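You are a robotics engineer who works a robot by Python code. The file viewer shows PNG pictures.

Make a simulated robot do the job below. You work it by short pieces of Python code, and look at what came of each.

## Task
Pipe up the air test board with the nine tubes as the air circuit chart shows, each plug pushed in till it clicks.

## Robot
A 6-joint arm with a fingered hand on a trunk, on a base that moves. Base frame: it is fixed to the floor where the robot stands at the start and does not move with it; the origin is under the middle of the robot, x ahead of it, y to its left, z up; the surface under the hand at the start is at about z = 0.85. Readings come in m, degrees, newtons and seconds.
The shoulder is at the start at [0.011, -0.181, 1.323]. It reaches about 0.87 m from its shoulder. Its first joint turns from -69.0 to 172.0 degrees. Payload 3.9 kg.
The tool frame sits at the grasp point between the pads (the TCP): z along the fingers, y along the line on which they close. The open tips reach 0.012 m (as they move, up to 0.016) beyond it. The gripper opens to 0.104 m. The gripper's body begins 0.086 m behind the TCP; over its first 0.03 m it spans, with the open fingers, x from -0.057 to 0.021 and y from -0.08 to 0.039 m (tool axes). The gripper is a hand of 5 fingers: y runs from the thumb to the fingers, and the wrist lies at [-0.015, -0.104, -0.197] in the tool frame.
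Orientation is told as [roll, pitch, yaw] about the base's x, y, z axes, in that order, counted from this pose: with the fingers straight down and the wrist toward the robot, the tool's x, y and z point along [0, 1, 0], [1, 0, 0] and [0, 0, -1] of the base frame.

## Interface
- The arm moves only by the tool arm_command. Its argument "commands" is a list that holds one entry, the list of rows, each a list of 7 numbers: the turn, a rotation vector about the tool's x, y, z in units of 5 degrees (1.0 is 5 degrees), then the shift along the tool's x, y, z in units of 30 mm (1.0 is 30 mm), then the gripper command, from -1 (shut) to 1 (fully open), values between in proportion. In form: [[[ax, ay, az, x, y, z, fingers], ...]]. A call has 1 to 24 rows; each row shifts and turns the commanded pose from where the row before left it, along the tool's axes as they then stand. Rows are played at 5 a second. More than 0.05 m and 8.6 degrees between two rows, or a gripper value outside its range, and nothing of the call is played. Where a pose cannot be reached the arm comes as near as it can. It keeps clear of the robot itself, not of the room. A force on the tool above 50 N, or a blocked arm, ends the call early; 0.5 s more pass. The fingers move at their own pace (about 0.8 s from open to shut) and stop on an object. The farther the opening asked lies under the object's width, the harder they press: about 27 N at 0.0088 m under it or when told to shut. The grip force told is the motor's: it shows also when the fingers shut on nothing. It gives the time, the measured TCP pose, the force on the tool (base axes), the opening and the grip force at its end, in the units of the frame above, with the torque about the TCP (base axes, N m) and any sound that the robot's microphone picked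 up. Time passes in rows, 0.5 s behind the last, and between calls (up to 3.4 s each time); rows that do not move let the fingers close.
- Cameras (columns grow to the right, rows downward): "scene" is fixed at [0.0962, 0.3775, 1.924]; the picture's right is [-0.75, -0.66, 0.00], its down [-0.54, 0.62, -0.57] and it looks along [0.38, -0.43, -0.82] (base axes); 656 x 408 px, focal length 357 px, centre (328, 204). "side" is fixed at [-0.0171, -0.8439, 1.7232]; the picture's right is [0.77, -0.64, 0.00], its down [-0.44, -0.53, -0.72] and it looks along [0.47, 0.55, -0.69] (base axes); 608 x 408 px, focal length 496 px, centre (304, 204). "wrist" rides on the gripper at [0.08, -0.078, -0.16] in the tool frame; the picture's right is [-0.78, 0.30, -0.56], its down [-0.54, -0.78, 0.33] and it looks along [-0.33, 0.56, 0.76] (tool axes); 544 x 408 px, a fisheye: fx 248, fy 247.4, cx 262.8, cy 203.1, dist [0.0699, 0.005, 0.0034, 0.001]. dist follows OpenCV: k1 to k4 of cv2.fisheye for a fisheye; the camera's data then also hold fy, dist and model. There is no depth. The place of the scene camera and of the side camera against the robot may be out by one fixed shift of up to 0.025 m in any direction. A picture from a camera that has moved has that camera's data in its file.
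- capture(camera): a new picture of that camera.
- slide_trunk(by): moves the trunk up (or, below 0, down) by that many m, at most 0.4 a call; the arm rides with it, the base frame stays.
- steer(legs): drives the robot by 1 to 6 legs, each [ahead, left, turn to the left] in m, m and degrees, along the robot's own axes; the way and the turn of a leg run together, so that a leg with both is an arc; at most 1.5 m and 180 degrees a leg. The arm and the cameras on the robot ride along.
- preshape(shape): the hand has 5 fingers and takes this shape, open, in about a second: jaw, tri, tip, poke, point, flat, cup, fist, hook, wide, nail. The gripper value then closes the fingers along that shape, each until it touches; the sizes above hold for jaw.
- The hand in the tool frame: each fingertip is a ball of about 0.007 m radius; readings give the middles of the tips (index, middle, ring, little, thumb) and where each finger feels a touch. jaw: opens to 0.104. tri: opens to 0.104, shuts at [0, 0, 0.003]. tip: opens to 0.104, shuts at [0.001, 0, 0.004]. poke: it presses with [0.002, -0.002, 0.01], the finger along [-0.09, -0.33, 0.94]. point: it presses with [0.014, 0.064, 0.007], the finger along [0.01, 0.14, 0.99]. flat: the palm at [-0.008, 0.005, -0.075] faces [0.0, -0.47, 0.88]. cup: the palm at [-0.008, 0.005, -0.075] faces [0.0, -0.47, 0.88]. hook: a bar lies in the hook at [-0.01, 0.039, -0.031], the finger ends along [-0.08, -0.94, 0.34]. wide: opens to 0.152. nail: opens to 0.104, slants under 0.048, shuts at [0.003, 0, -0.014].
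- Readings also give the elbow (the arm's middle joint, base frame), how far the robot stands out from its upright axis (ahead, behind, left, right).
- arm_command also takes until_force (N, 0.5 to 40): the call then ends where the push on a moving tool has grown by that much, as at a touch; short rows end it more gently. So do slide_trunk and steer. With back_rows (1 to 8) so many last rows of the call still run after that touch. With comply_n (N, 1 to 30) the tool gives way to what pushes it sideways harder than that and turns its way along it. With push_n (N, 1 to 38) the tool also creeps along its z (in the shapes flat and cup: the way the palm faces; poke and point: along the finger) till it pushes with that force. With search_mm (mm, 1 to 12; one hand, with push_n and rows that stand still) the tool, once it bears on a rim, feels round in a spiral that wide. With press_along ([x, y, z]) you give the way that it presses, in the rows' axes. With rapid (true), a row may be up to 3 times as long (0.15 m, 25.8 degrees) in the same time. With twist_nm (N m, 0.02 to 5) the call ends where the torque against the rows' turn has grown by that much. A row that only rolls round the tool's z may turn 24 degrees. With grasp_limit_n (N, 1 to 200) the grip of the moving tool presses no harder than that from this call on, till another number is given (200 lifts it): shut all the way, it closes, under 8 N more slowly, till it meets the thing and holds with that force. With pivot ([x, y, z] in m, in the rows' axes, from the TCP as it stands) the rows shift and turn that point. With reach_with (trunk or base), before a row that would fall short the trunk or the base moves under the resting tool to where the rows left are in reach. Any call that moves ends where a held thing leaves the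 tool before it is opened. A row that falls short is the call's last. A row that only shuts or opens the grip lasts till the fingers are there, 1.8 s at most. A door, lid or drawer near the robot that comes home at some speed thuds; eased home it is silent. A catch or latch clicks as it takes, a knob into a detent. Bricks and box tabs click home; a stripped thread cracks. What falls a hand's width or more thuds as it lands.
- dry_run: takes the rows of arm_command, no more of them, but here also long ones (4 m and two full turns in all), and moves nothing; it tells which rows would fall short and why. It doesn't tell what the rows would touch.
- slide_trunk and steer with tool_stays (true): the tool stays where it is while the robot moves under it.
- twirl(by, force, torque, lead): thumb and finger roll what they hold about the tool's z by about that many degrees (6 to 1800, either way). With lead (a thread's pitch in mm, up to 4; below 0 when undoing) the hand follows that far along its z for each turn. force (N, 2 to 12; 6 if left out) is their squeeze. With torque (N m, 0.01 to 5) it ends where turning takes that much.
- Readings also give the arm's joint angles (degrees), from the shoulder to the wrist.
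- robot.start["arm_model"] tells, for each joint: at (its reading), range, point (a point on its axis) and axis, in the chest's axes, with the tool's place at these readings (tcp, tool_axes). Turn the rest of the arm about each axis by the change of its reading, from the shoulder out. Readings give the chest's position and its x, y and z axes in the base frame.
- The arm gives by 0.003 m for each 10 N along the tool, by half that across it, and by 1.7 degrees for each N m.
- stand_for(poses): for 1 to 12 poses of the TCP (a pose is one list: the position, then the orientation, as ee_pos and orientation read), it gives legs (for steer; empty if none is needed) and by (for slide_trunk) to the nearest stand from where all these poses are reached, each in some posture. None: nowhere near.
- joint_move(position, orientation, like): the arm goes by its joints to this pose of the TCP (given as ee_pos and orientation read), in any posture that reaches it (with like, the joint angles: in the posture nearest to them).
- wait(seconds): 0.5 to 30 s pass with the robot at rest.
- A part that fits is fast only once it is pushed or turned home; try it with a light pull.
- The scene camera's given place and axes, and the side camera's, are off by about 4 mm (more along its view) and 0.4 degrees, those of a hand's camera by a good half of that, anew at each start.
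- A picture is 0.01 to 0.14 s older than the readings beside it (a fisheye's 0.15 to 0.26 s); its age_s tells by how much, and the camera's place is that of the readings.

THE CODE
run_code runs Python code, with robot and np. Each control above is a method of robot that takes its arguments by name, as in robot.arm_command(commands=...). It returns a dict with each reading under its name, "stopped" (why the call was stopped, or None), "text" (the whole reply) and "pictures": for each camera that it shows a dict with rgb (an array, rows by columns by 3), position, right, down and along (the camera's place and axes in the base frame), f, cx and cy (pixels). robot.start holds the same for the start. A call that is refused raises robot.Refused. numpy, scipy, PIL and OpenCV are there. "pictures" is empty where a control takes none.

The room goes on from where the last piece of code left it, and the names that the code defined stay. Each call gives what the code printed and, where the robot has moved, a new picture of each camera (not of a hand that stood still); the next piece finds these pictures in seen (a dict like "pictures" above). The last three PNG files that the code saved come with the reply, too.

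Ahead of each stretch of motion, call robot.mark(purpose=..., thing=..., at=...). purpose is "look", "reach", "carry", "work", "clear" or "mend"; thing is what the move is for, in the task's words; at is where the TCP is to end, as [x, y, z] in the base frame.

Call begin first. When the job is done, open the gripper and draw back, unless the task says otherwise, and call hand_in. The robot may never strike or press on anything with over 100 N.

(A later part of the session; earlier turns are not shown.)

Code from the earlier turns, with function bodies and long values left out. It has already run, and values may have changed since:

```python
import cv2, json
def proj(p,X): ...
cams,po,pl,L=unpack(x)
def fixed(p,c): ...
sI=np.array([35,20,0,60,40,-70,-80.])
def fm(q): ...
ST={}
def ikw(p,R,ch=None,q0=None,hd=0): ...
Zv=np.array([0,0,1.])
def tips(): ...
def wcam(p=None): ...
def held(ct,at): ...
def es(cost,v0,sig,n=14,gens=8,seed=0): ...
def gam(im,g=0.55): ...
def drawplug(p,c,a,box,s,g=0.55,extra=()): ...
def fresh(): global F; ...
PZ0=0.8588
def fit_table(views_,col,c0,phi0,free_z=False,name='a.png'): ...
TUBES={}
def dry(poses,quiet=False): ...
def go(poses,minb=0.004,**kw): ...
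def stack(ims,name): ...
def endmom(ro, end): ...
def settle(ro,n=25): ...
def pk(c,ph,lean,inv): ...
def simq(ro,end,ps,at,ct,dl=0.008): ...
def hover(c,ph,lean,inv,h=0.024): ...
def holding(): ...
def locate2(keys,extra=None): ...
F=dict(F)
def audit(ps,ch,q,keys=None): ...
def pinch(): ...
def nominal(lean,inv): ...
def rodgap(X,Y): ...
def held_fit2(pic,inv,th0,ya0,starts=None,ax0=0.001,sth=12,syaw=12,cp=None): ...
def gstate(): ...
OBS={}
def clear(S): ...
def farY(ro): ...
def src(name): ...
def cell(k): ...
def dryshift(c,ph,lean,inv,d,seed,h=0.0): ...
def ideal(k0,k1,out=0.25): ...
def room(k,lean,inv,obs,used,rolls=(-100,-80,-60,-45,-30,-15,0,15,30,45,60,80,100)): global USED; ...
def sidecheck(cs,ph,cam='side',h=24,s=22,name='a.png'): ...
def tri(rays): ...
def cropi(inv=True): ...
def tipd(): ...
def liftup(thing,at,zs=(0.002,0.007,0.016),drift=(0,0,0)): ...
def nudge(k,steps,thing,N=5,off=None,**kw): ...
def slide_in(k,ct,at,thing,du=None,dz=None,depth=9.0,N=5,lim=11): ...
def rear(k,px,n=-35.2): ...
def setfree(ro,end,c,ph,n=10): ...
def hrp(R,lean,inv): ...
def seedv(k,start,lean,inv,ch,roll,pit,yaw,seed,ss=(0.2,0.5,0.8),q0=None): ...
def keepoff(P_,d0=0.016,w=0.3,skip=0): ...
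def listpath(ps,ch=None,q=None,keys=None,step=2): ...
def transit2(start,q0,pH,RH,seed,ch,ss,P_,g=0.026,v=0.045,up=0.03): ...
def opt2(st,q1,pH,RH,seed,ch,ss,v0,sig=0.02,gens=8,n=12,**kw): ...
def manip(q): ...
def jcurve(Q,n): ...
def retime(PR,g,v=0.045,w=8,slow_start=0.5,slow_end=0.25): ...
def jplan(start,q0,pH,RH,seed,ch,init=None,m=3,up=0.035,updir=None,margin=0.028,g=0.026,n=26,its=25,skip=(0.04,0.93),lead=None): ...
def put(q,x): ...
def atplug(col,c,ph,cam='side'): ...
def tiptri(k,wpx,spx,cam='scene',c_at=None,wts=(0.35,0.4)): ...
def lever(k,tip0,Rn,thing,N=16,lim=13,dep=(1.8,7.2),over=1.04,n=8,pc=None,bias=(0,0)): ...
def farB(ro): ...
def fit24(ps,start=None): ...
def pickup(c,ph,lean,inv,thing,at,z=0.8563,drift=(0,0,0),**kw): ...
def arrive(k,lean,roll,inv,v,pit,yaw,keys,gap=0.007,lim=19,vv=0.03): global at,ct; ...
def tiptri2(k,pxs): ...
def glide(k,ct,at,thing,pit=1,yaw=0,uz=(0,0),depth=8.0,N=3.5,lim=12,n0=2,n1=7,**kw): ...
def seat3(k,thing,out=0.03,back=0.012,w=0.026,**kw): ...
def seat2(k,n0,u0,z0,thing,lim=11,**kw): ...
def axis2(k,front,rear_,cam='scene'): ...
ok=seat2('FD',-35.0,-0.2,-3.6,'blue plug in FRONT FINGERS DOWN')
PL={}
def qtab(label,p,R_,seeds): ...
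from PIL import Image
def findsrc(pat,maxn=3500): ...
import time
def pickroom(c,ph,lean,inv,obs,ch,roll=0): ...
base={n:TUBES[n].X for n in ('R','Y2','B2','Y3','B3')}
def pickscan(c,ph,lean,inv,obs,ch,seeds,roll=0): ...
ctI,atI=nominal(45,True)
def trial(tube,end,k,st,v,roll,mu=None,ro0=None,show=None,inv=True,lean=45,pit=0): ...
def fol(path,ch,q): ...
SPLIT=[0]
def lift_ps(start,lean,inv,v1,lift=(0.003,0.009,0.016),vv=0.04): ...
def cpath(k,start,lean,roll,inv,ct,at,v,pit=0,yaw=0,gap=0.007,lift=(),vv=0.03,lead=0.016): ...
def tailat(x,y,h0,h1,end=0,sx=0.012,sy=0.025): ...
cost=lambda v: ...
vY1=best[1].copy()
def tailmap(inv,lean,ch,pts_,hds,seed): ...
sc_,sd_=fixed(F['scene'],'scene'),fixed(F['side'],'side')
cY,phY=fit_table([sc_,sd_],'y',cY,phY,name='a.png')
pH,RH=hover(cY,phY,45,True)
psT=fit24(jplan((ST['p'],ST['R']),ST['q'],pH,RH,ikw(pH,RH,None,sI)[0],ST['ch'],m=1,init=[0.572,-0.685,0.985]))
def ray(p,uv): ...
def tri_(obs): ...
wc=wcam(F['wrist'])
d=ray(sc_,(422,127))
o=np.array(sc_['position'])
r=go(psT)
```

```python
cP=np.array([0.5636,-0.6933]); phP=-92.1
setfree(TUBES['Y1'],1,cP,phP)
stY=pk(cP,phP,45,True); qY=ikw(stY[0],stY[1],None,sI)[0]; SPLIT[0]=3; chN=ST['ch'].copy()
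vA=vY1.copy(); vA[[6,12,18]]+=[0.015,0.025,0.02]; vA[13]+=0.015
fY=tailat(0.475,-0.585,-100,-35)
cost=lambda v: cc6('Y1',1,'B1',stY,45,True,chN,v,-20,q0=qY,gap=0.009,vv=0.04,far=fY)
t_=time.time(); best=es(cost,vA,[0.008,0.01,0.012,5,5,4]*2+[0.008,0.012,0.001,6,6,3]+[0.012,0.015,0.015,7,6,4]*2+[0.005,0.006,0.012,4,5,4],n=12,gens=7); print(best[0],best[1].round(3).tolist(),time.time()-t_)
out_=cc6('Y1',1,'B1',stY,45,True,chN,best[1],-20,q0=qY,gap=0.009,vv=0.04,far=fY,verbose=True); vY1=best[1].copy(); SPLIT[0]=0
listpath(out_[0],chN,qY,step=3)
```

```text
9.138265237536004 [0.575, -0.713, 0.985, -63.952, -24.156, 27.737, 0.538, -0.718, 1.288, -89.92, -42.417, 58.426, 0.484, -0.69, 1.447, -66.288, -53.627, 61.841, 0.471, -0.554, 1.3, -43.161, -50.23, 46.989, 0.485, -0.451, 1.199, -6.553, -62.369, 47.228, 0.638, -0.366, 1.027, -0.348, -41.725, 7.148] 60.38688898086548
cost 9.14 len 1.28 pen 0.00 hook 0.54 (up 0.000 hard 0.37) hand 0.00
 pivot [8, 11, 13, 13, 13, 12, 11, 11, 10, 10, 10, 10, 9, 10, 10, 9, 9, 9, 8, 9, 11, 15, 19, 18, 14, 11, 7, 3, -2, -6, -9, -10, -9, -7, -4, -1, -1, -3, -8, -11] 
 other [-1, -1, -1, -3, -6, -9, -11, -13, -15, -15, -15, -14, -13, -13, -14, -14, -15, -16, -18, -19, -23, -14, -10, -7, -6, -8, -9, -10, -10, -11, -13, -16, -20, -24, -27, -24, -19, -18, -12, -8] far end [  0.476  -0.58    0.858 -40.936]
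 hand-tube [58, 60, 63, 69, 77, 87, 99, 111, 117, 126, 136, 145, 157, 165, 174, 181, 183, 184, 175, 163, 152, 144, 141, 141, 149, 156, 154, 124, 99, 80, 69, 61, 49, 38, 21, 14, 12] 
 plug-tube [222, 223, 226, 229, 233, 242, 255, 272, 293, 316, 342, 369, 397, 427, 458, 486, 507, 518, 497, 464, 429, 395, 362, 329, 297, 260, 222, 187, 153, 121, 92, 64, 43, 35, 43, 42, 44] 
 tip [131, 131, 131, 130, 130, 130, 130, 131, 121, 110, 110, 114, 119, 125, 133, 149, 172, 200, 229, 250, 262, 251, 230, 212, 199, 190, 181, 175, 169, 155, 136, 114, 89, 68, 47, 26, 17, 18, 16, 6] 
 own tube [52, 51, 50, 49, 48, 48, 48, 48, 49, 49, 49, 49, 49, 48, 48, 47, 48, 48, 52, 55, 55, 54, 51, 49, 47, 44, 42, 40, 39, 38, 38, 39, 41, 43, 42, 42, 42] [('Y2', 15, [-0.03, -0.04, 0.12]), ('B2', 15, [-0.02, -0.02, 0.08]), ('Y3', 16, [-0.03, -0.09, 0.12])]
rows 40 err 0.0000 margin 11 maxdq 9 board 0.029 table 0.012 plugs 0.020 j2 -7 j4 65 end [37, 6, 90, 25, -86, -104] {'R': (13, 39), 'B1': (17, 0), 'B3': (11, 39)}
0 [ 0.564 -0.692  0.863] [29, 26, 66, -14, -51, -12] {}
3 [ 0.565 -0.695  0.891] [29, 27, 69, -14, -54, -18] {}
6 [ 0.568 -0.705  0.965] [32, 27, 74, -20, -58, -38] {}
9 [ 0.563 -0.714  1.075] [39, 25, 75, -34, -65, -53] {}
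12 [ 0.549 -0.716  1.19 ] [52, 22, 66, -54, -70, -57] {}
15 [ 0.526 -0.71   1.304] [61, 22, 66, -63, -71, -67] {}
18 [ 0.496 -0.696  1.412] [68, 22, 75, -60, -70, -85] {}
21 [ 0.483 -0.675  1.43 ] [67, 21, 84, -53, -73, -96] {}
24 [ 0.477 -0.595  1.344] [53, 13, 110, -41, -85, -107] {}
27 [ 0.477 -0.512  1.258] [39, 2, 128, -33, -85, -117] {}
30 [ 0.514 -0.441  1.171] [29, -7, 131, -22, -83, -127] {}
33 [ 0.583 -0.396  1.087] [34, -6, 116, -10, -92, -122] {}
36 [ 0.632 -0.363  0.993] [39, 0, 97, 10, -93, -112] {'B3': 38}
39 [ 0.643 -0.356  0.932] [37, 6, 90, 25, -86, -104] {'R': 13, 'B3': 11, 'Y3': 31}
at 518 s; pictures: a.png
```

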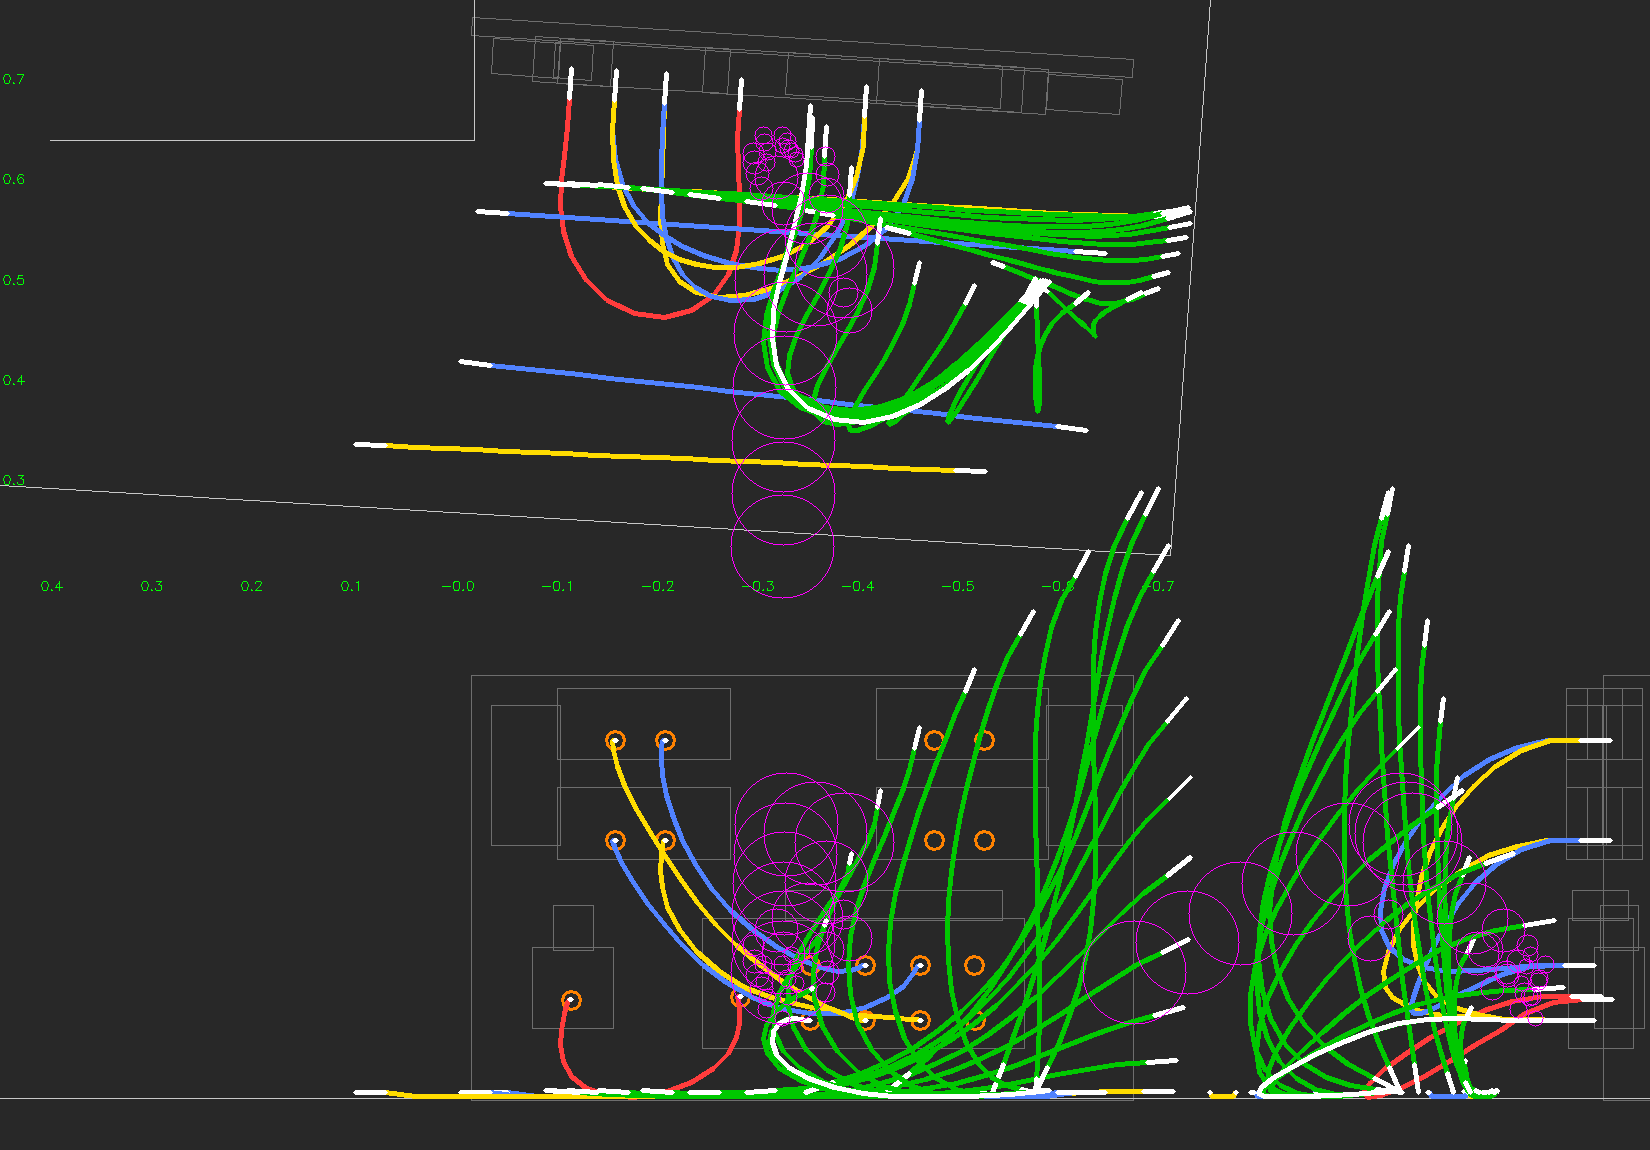

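```python
v1=np.array([0.566,-0.715,0.985,-86,-22,30, 0.54,-0.735,1.29,-86,-42,58, 0.484,-0.69,1.449,-68,-52,61])
psL=lift_ps(stY,45,True,v1); roL,trL,MsL=simq(TUBES['Y1'],1,psL,atI,ctI,dl=0.008); print(np.abs(MsL).max(0).round(),len(psL),roL.X[:2].round(3),{k:int(min(rodgap(X,TUBES[k].X) for X in trL)*1000) for k in ('R','Y2','Y3','B3')})
audit(psL,ST['ch'],qY)
ok=pickup(cP,phP,45,True,'yellow tube plug',po['B1'],z=0.8558)
print(ok)
if ok:
    psL=lift_ps((ST['p'],ST['R']),45,True,v1,lift=()); r=go(fit24(psL),grasp_limit_n=19); gstate(); print(holding())
```

```text
[13. 24.] 21 [[ 0.492 -0.605  0.858]
 [ 0.49  -0.61   0.888]] {'R': 76, 'Y2': 47, 'Y3': 64, 'B3': 104}
rows 21 err 0.0000 margin 44 maxdq 7 board 0.040 table 0.012 plugs 0.075 j2 22 j4 61 end [72, 22, 77, -56, -71, -93] {'Y1': (14, 0), 'B1': (17, 0)}
Traceback (most recent call last):
  File "code378", line 4, in <module>
    ok=pickup(cP,phP,45,True,'yellow tube plug',po['B1'],z=0.8558)
  File "code330", line 2, in pickup
    r=grasp3(c,ph,lean,inv,thing,z=z,**kw)
  File "code251", line 3, in grasp3
    R=gR(phi,t,roll,inv); y=R[:,1]*[1,1,0]; p=tcp_for(np.r_[(np.array(c)-hd2a(phi)*back)[:2],z],R)-y*0.0005; s_=y*side; d=p+s_-ST['p']; Rs=ST['R']; p_=ST['p']
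                                                             ~~~~~~~~~~~^~~~~~~~~~~~~~~
ValueError: operands could not be broadcast together with shapes (2,) (3,)
at 518 s; pictures: none, as the robot has not moved
```

```python
cP=np.array([0.5636,-0.6933,PZ0])
ok=pickup(cP,phP,45,True,'yellow tube plug',po['B1'],z=0.8558)
print(ok)
if ok:
    psL=lift_ps((ST['p'],ST['R']),45,True,v1,lift=()); r=go(fit24(psL),grasp_limit_n=19); gstate(); print(holding())
```

```text
rows 7 ikerr 0.0000 limit margin 49 maxdq 2 board 0.087 table 0.007 min j4 66 min|j6| 50 end [28, 26, 66, -14, -50, -11]
t 520.6 p [0.566, -0.6906, 0.8611] o [-45.0, -0.1, -2.0] F [0.5, 0.9, 3.4] w 0.0168 3.7 q [29, 26, 66, -15, -51, -12] | mean force: [0.89, -0.33, 3.31] / touch: [[0.0011, 0.0116, 0.0069], -, -, -, [-0.001, -0.0064, 0.0026]] / joints allow a turn about the tool's z of: [80.0, -70.0] / stops so far: 1, the hardest at 84 N
   off goal mm [ 2.8 -0.4  2.5] deg [-0.  -0.1  0.1]
tips [0.0009, 0.0132, 0.0023] [0.0, -0.013, 0.0015]
t 520.6 w 16.8 g 3.7 tips 26.2 [ 0.9 13.2  2.3] [  0.  -13.    1.5] [[0.0011, 0.0116, 0.0069], -, -, -, [-0.001, -0.0064, 0.0026]]
t 522.0 p [0.5649, -0.6906, 0.8768] o [-45.1, 0.0, -1.9] F [0.2, -0.5, 0.0] w 0.0133 4.8 q [29, 26, 69, -13, -54, -13] | touch: [[0.0013, 0.0082, 0.0043], -, -, -, [0.0004, -0.0065, 0.002]] / joints allow a turn about the tool's z of: [90.0, -70.0] / stops so far: 1, the hardest at 84 N
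   off goal mm [-1.1  0.  -0.3] deg [-0.1  0.1  0.1]
t 522.0 w 13.3 g 4.8 tips 26.7 [ 0.9 14.6  3.8] [  0.4 -12.1   1.6] [[0.0013, 0.0082, 0.0043], -, -, -, [0.0004, -0.0065, 0.002]]
True
rows 18 ikerr 0.0000 limit margin 44 maxdq 7 board 0.040 table 0.037 min j4 60 min|j6| 55 end [72, 21, 77, -56, -71, -93]
t 527.0 p [0.4844, -0.6871, 1.4484] o [-116.1, 22.4, -26.6] F [-0.1, 1.0, -0.6] w 0.0132 8.8 q [72, 20, 77, -58, -71, -93] | touch: [[0.0013, 0.0077, 0.0031], -, -, -, [0.0, -0.0057, 0.0033]] / joints allow a turn about the tool's z of: [160.0, -80.0] / stops so far: 1, the hardest at 84 N
   off goal mm [ 0.4  2.9 -0.6] deg [ 0.  -0.1 -0.4]
t 527.0 w 13.2 g 8.8 tips 25.3 [ 0.8 13.2  4.5] [  0.4 -12.1   1.6] [[0.0013, 0.0077, 0.0031], -, -, -, [0.0, -0.0057, 0.0033]]
True
at 527 s; pictures: scene, wrist, side
```

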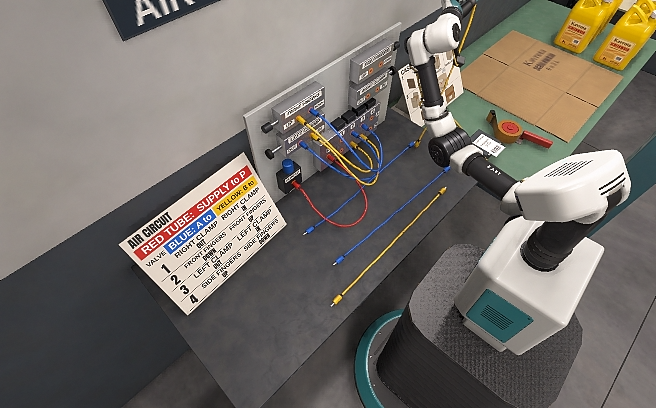

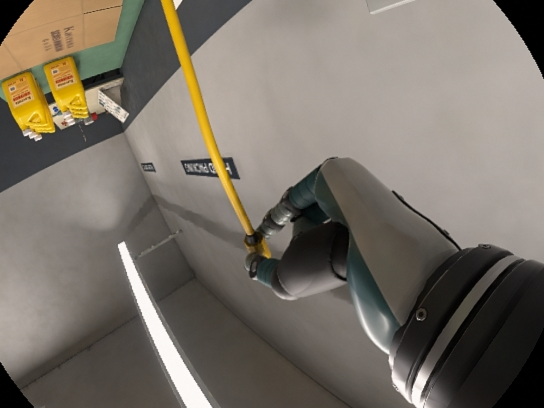

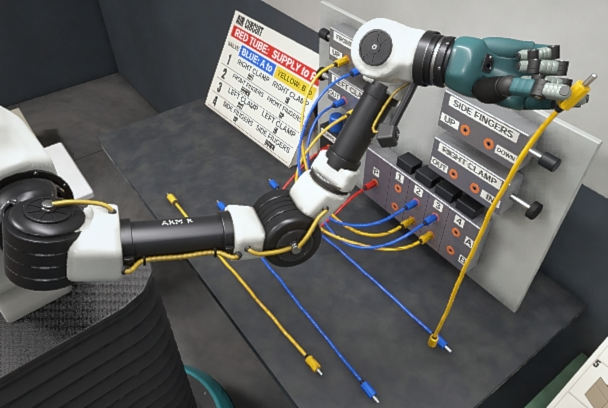

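```python
fresh(); sc_,sd_=fixed(F['scene'],'scene'),fixed(F['side'],'side')
def crop(cam,u,v,h,s,g=0.8): return cv2.resize(gam(F[cam]['rgb'][v-h:v+h,u-h:u+h],g),None,fx=s,fy=s,interpolation=cv2.INTER_CUBIC)
Image.fromarray(np.hstack([crop('scene',418,142,16,20),crop('side',434,340,16,20),crop('side',575,97,32,10)])).save('a.png')
ct,at=nominal(45,True)
(ct,at),im=held_fit2(F['wrist'],True,45,0,cp=pinch()); stack([im],'b.png'); print(ct*1000,np.degrees(np.arctan2(at[2],abs(at[0]))),np.degrees(np.arcsin(at[1])))
print(proj(sc_,roL.X[:2]),proj(sd_,roL.X[:2]))
```

```text
held [ 2.3  0.7  2.2 36.2 -0.4 -3.6] cost 0.282 [(1.0, 36.4, 0.1), (1.0, 35.9, -0.9), (1.09, 37.7, 1.9), (1.89, 41.3, 4.9)]
[2.3376 0.6903 2.2089] 36.16746097576794 -0.38574891042928366
[[416.1897 151.9777]
 [418.9062 146.4878]] [[418.7646 344.5529]
 [422.2955 338.6839]]
at 531 s; pictures: a.png, b.png
```

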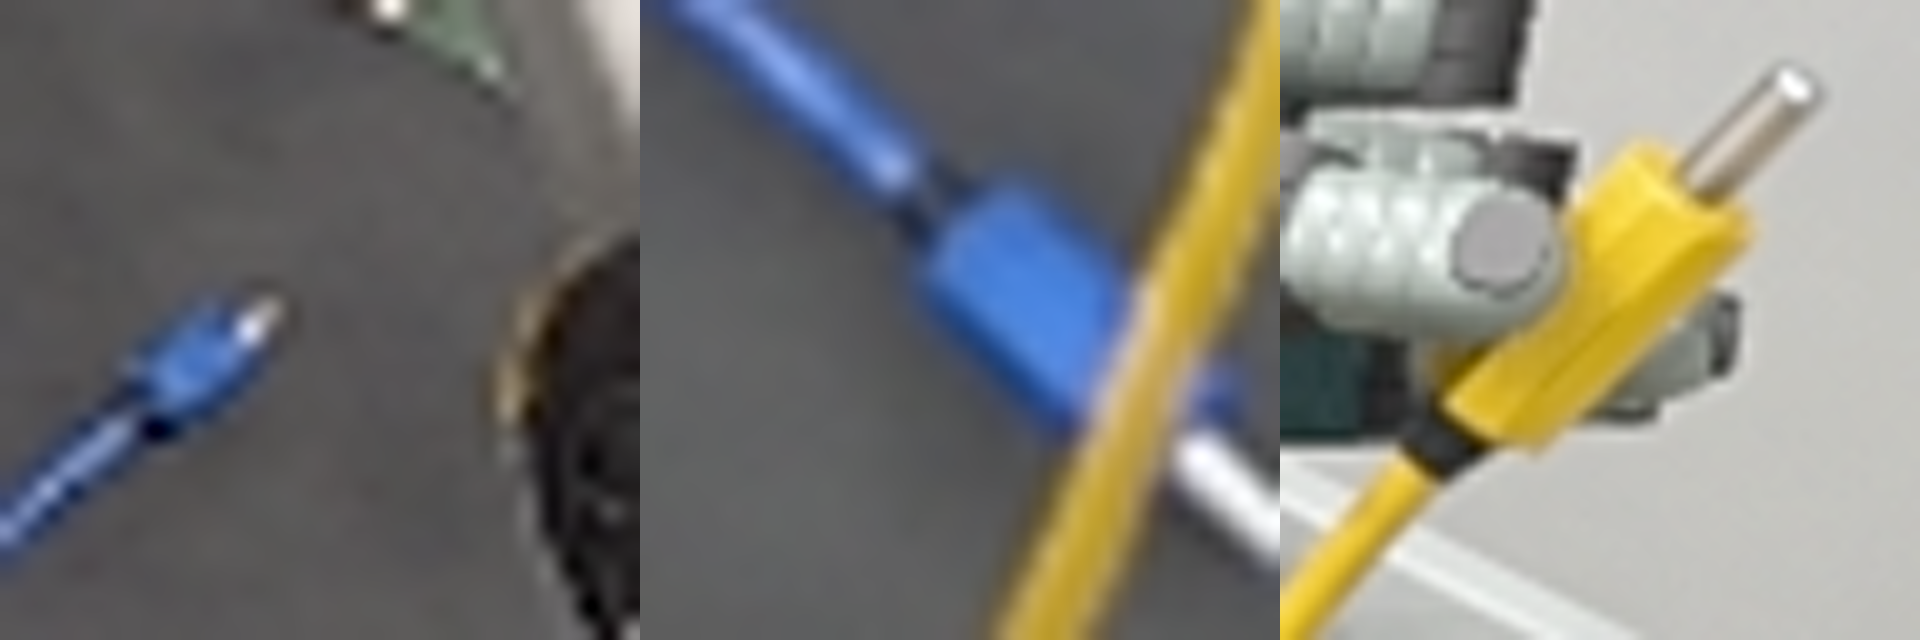

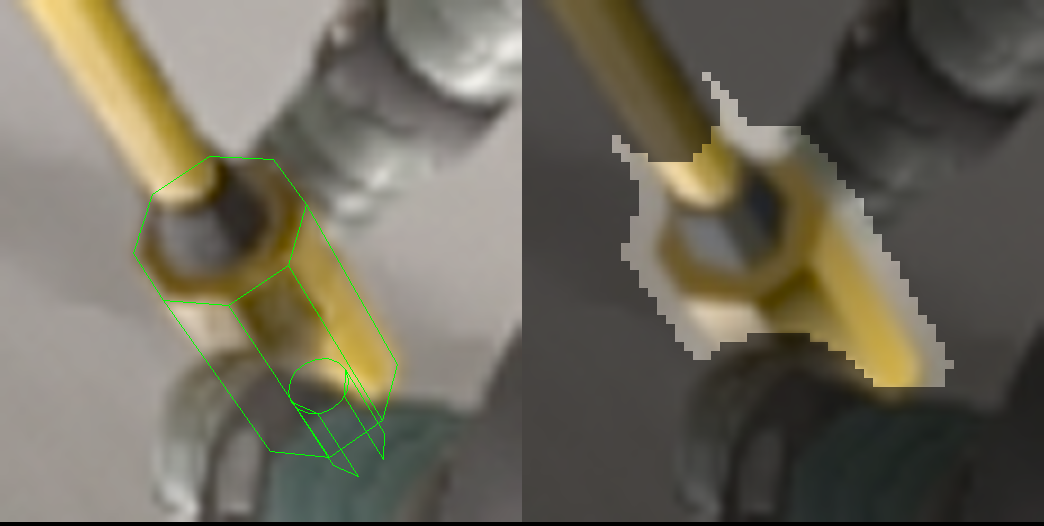

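```python
ims=[]
for i in range(3):
    fresh(); ims.append(np.hstack([crop('side',430,340,50,5),crop('scene',430,145,30,8)[:500,:480] if False else cv2.resize(crop('scene',430,145,25,10),(500,500))])); print(F['side'].get('age_s'))
Image.fromarray(np.vstack([np.hstack(ims[:2]),np.hstack([ims[2],ims[2]*0])])).save('a.png')
sd_=fixed(F['side'],'side'); box=(543,65,607,129); o=[]
for th in (36,45):
    a_=np.array([-np.cos(np.radians(th)),0,np.sin(np.radians(th))]); im=drawplug(sd_,*held(ct,a_),box,12,0.8)
    for X in tips():
        e=(proj(sd_,X[:3])[0]-box[:2])*12; cv2.circle(im,(int(e[0]),int(e[1])),int(0.0065*sd_['f']/((X[:3]-sd_['position'])@sd_['along'])*12),(255,0,255),1)
    o.append(im)
Image.fromarray(np.hstack(o)).save('b.png'); print(robot.wait.__doc__ if False else '')
```

```text
0.03
0.035
0.039
at 535 s; pictures: a.png, b.png
```

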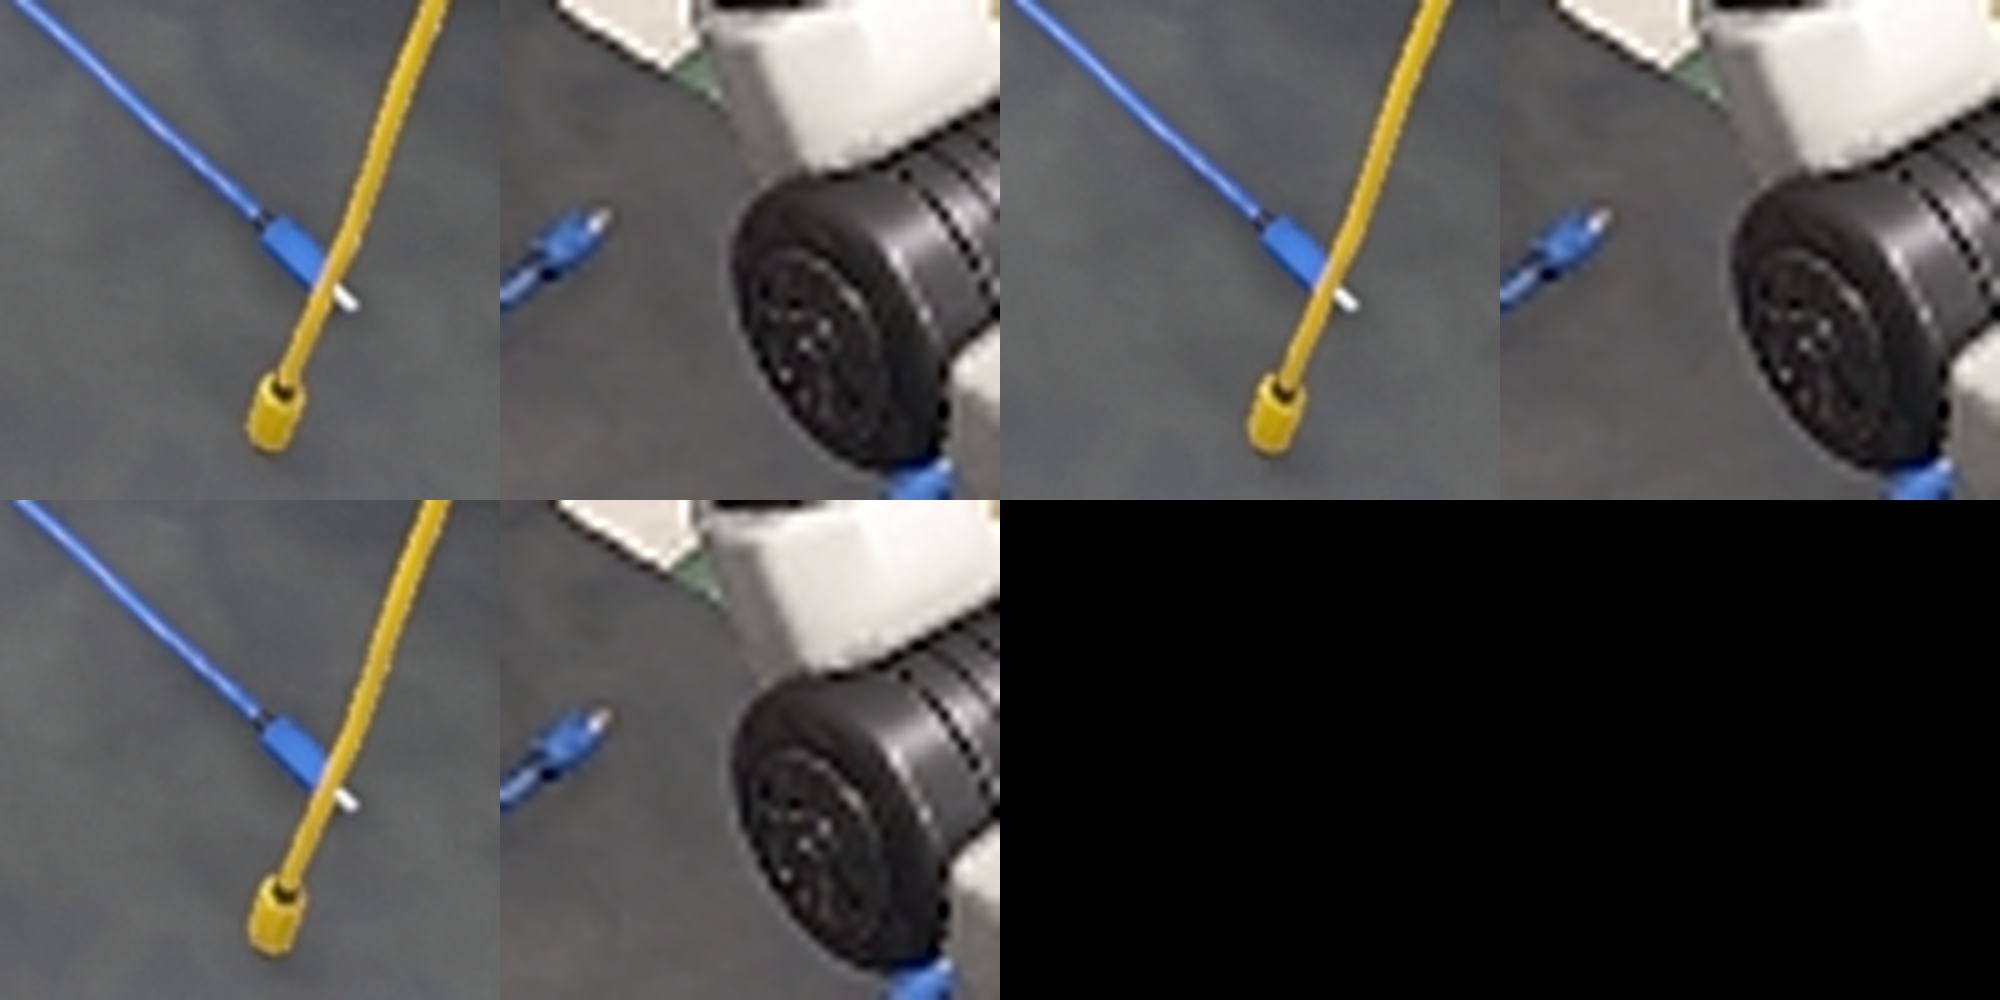

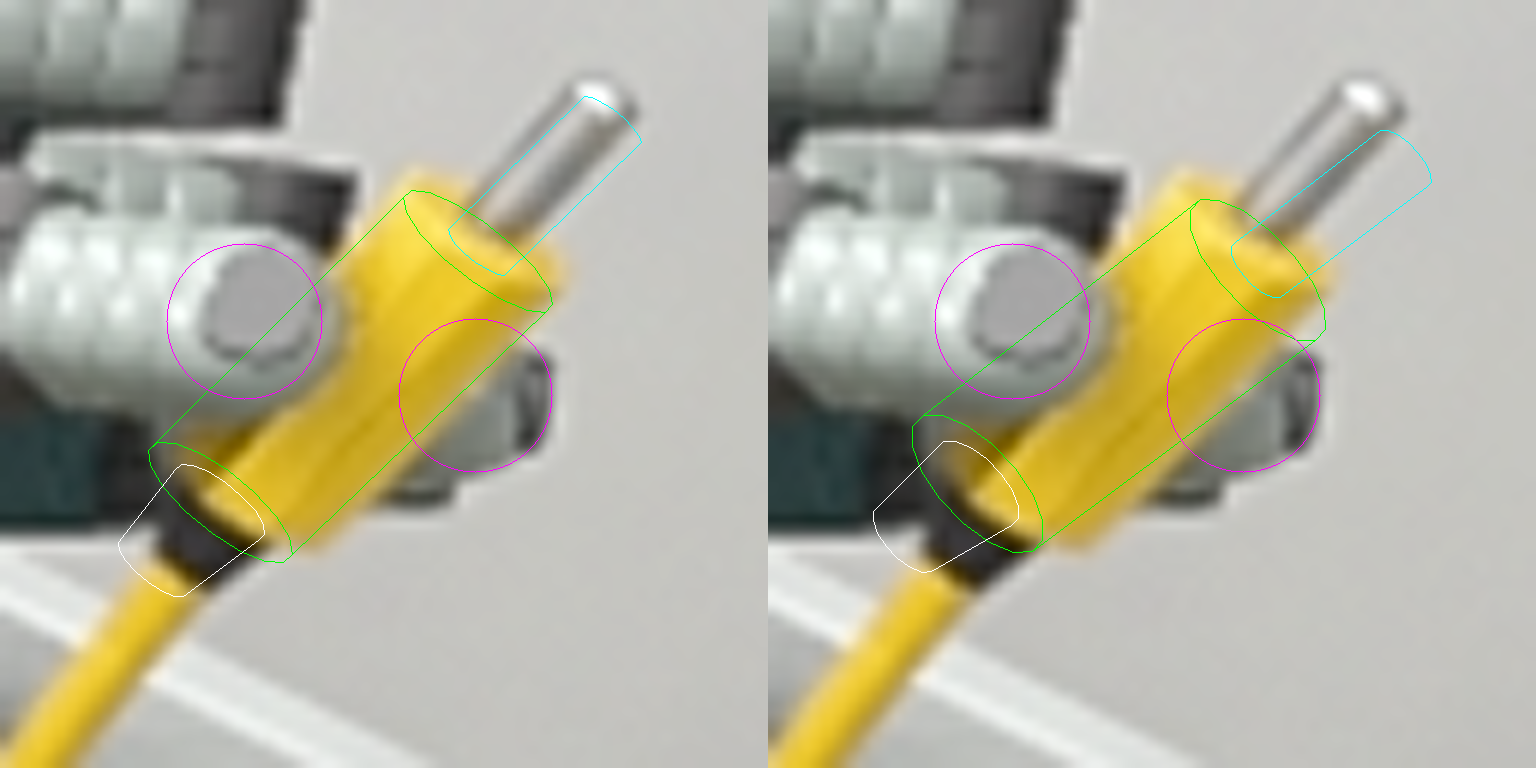

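```python
thY=34; atY=np.array([-np.cos(np.radians(thY)),0,np.sin(np.radians(thY))]); ctY=np.array([0.0015,0.0003,0.0028])
ro=roL.copy(); OBS.clear(); ro.hold(1,ST['p']+ST['R']@ctY,ST['R']@atY); ro.X[:-2,2]+=0.004; settle(ro,60)
print(ro.X[:2].round(3),proj(sd_,ro.X[1]),hrp(ST['R'],thY,True),endmom(ro,1)*1000)
d=ray(sd_,(435.3,373)); o=np.array(sd_['position'])
for z in (0.885,0.895,0.905,0.915): print((o+d*(z-o[2])/d[2]).round(3))
im=cv2.resize(F['side']['rgb'],None,fx=2.5,fy=2.5,interpolation=cv2.INTER_CUBIC)
for u in proj(sd_,ro.X): cv2.circle(im,(int(u[0]*2.5),int(u[1]*2.5)),3,(255,0,255),-1)
Image.fromarray(im[:,800:]).save('a.png')
rl=(-35,-30,-25,-20,-15,-10)
for l_ in (45,40,36,32,28): room('B1',l_,True,base,[],rl)
```

```text
[[ 0.491 -0.606  0.858]
 [ 0.487 -0.613  0.887]] [[422.5757 341.0229]] (np.float64(-46.60838943572284), np.float64(-71.55823796869737), np.float64(66.31554255072147)) [-12.4416 -12.9791  -0.3879]
[ 0.455 -0.669  0.885]
[ 0.45  -0.671  0.895]
[ 0.444 -0.673  0.905]
[ 0.439 -0.675  0.915]
B1 inv 45 -35:x | -30:b15 p6 R 4 | -25:b15 p10 R 8 | -20:b15 p15 R 12 | -15:b15 p18 B3 6 | -10:b15 p20 B3 0
B1 inv 40 -35:x | -30:b9 p5 R 4 | -25:b9 p10 R 8 | -20:b9 p15 R 13 | -15:b9 p17 B3 11 | -10:b9 p17 B3 5
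B1 inv 36 -35:x | -30:b5 p5 R 3 | -25:b5 p10 R 8 | -20:b5 p14 R 14 | -15:b5 p16 B3 14 | -10:b5 p15 B3 8
B1 inv 32 -35:x | -30:x | -25:x | -20:x | -15:x | -10:x
B1 inv 28 -35:x | -30:x | -25:x | -20:x | -15:x | -10:x
at 535 s; pictures: a.png
```

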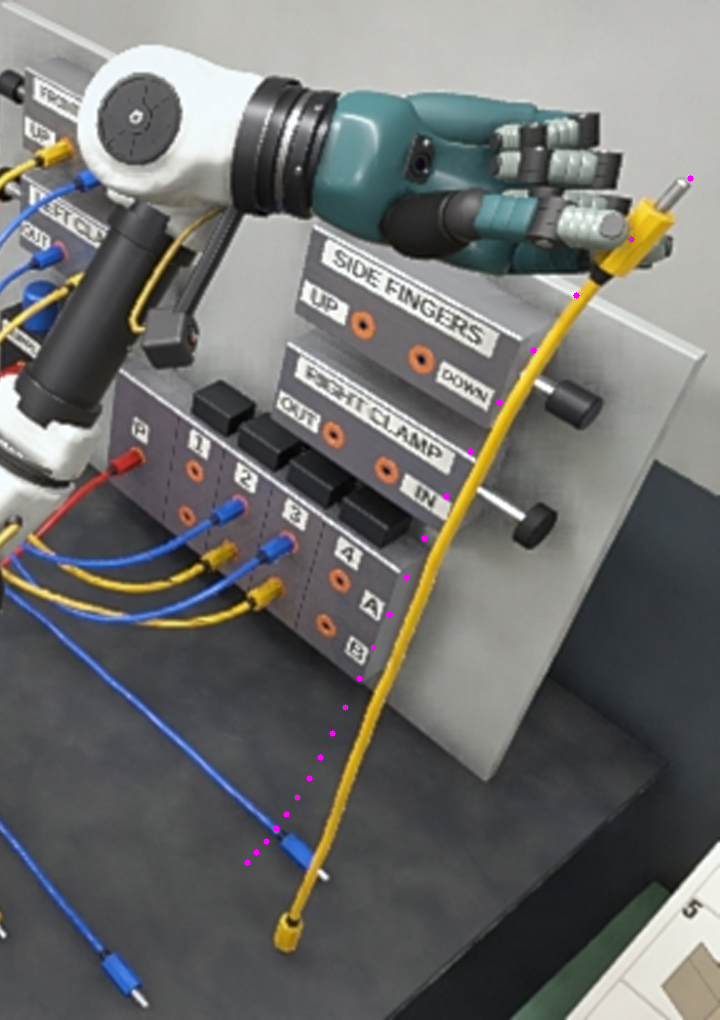

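```python
roH=roL.copy(); roH.r[0]=0.002; roH.r[-1]=0.002; OBS.clear(); cH,aH=ST['p']+ST['R']@ctY,ST['R']@atY
roH.X[:,2]+=0.05; roH.hold(1,cH+Zv*0.05,aH); settle(roH,150); roH.hold(1,cH+Zv*0.025,aH); settle(roH,20); roH.hold(1,cH,aH); settle(roH,30); print(roH.X[:2].round(3),proj(sd_,roH.X[1]),endmom(roH,1)*1000)
stH=(ST['p'].copy(),ST['R'].copy()); qHh=ST['q'].copy(); SPLIT[0]=0
v2=np.array([0.497,-0.59,1.445,-45,-65,65, 0.475,-0.50,1.28,-30,-58,52, 0.50,-0.43,1.18,-6,-58,48, 0.632,-0.366,1.027,-1,-38,14])
fY=tailat(0.47,-0.59,-100,-35)
cost=lambda v: cc6('Y1',1,'B1',stH,thY,True,chN,v,-20,pit=8,q0=qHh,gap=0.011,vv=0.035,far=fY,lift=(),ro0=roH,cap=(18,40))
t_=time.time(); best=es(cost,v2,[0.008,0.015,0.004,6,5,3]+[0.012,0.015,0.015,7,6,4]*2+[0.005,0.006,0.012,4,5,4],n=14,gens=9); print(best[0],best[1].round(3).tolist(),time.time()-t_)
out_=cc6('Y1',1,'B1',stH,thY,True,chN,best[1],-20,pit=8,q0=qHh,gap=0.011,vv=0.035,far=fY,lift=(),ro0=roH,cap=(18,40),verbose=True); v2=best[1].copy()
listpath(out_[0],chN,qHh,step=2)
```

```text
[[ 0.459 -0.665  0.853]
 [ 0.458 -0.663  0.883]] [[433.7308 370.5248]] [-11.5061 -10.8776   0.    ]
16.734322192965976 [0.508, -0.603, 1.442, -33.578, -75.042, 66.3, 0.491, -0.521, 1.276, -34.111, -57.939, 51.517, 0.471, -0.458, 1.178, -11.311, -49.013, 50.209, 0.637, -0.383, 1.023, -4.593, -28.766, 4.653] 53.68062353134155
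cost 16.73 len 0.70 pen 0.00 hook 3.16 (up 0.000 hard 0.48) hand 0.00
 pivot [5, 4, 2, 1, 1, 2, 0, 1, 0, -3, -6, -7, -8, -7, -5, -3, 0, 1, 1, -7, -14, -16] 
 other [-15, -13, -13, -14, -16, -17, -16, -16, -16, -16, -16, -18, -19, -22, -24, -26, -28, -25, -18, -15, -5, 1] far end [  0.459  -0.648   0.858 -52.601]
 hand-tube [171, 153, 137, 125, 116, 114, 114, 119, 133, 148, 160, 136, 114, 96, 85, 75, 58, 48, 28, 15, 13, 10] 
 plug-tube [507, 486, 454, 421, 393, 368, 339, 310, 281, 252, 221, 188, 157, 129, 103, 77, 51, 30, 24, 39, 40, 44] 
 tip [255, 237, 219, 203, 190, 180, 172, 167, 168, 173, 169, 155, 135, 113, 89, 67, 48, 28, 18, 20, 18, 8] 
 own tube [60, 60, 59, 58, 58, 58, 57, 57, 57, 55, 54, 53, 52, 52, 53, 54, 55, 57, 57, 55, 54, 55] [('Y2', 15, [-0.03, -0.05, 0.15]), ('B2', 15, [-0.02, -0.02, 0.12]), ('Y3', 16, [-0.02, -0.09, 0.15])]
rows 22 err 0.0000 margin 11 maxdq 8 board 0.026 table 0.066 plugs 0.017 j2 -4 j4 80 end [38, 4, 89, 22, -87, -100] {'R': (9, 21), 'B3': (13, 21)}
0 [ 0.489 -0.668  1.446] [71, 19, 80, -57, -72, -94] {}
2 [ 0.5   -0.609  1.42 ] [66, 12, 90, -55, -75, -101] {}
4 [ 0.5   -0.566  1.367] [59, 5, 101, -52, -80, -105] {}
6 [ 0.493 -0.535  1.306] [51, 1, 111, -49, -84, -107] {}
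8 [ 0.484 -0.502  1.247] [42, -4, 123, -40, -86, -111] {}
10 [ 0.483 -0.47   1.194] [33, -4, 133, -26, -89, -113] {}
12 [ 0.515 -0.441  1.141] [31, -1, 130, -13, -95, -109] {}
14 [ 0.559 -0.418  1.095] [36, 1, 119, -2, -101, -105] {}
16 [ 0.603 -0.396  1.047] [42, 3, 104, 8, -103, -101] {}
18 [ 0.631 -0.373  0.99 ] [43, 4, 92, 16, -98, -99] {'B3': 28}
20 [ 0.632 -0.357  0.936] [37, 4, 92, 21, -89, -99] {'R': 16, 'B3': 13, 'Y3': 31}
21 [ 0.642 -0.356  0.928] [38, 4, 89, 22, -87, -100] {'R': 9, 'B3': 13, 'Y3': 30}
at 535 s; pictures: a.png
```

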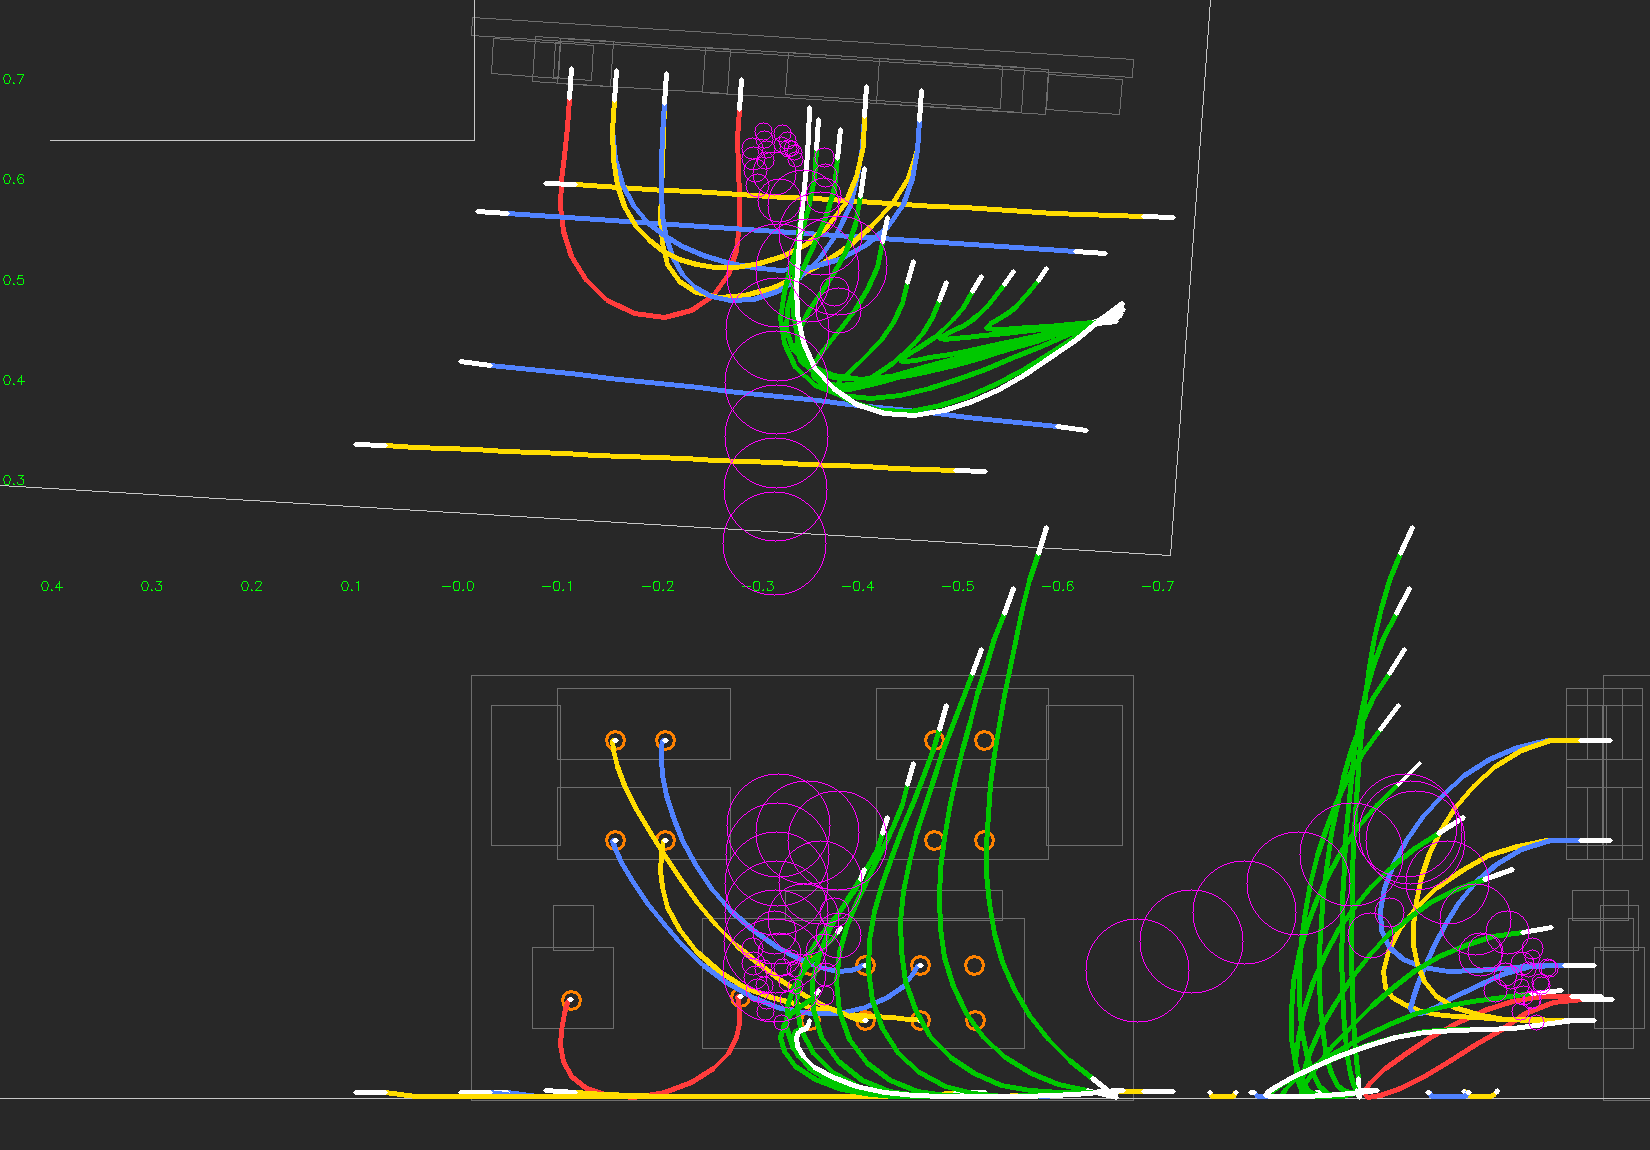

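```python
v2=np.array([0.505,-0.58,1.44,-40,-70,66, 0.51,-0.38,1.40,-15,-65,62, 0.50,-0.385,1.20,-5,-55,48, 0.632,-0.366,1.027,-3,-32,10])
fY=tailat(0.48,-0.565,-100,-25,sx=0.01,sy=0.015)
cost=lambda v: cc6('Y1',1,'B1',stH,thY,True,chN,v,-20,pit=8,q0=qHh,gap=0.011,vv=0.035,far=fY,lift=(),ro0=roH,cap=(18,40))
print(cost(v2))
t_=time.time(); best=es(cost,v2,[0.008,0.015,0.004,6,5,3]+[0.012,0.015,0.012,7,6,4]*2+[0.005,0.006,0.012,4,5,4],n=14,gens=9); print(best[0],best[1].round(3).tolist(),time.time()-t_)
out_=cc6('Y1',1,'B1',stH,thY,True,chN,best[1],-20,pit=8,q0=qHh,gap=0.011,vv=0.035,far=fY,lift=(),ro0=roH,cap=(18,40),verbose=True); v2=best[1].copy()
listpath(out_[0],chN,qHh,step=2)
```

```text
84.13981350195178
80.36178327901492 [0.533, -0.603, 1.439, -38.49, -68.846, 70.583, 0.504, -0.384, 1.391, -25.828, -67.459, 63.603, 0.517, -0.379, 1.2, -2.764, -61.715, 42.406, 0.627, -0.359, 1.014, -6.624, -32.435, 12.769] 10.841045141220093
Traceback (most recent call last):
  File "code384", line 7, in <module>
    listpath(out_[0],chN,qHh,step=2)
             ~~~~^^^
IndexError: invalid index to scalar variable.
at 535 s; pictures: none, as the robot has not moved
```

```python
def qline(ps,ch,q,step=2):
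    q=q.copy()
    for i,(p,R_,g) in enumerate(ps):
        q,e=ikw(p,R_,ch,q)
        if i%step==0: print(i,p.round(2),fm(q),'e%.3f m%.2f'%(e,manip(q)))
c34,a34=nominal(thY,True)
for vv_ in ([0.53,-0.58,1.44,-35,-75,66, 0.56,-0.41,1.39,-15,-70,60, 0.55,-0.385,1.20,-5,-60,45, 0.632,-0.366,1.027,-3,-32,10],):
    ps=cpath('B1',stH,thY,-20,True,c34,a34,vv_,8,0,0.011,(),0.035); qline(ps,chN,qHh); v2=np.array(vv_)
print(cost(v2))
```

```text
0 [ 0.49 -0.67  1.45] [71, 19, 78, -58, -72, -93] e0.000 m0.37
2 [ 0.51 -0.61  1.44] [70, 10, 83, -60, -72, -97] e0.000 m0.38
4 [ 0.53 -0.54  1.43] [68, 1, 87, -61, -72, -101] e0.000 m0.39
6 [ 0.55 -0.48  1.41] [65, -8, 93, -61, -72, -107] e0.000 m0.40
8 [ 0.56 -0.43  1.37] [60, -17, 100, -58, -73, -113] e0.000 m0.41
10 [ 0.56 -0.4   1.31] [52, -22, 108, -52, -74, -119] e0.000 m0.40
12 [ 0.56 -0.39  1.24] [45, -23, 114, -44, -77, -123] e0.001 m0.38
14 [ 0.57 -0.38  1.18] [41, -19, 115, -34, -85, -121] e0.000 m0.37
16 [ 0.59 -0.38  1.12] [41, -12, 111, -19, -94, -115] e0.000 m0.39
18 [ 0.61 -0.37  1.06] [42, -5, 103, -3, -99, -107] e0.000 m0.41
20 [ 0.63 -0.36  0.99] [41, 1, 95, 12, -96, -102] e0.000 m0.44
22 [ 0.63 -0.36  0.94] [37, 4, 92, 21, -89, -100] e0.000 m0.46
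141.1141875016949
at 535 s; pictures: none, as the robot has not moved
```

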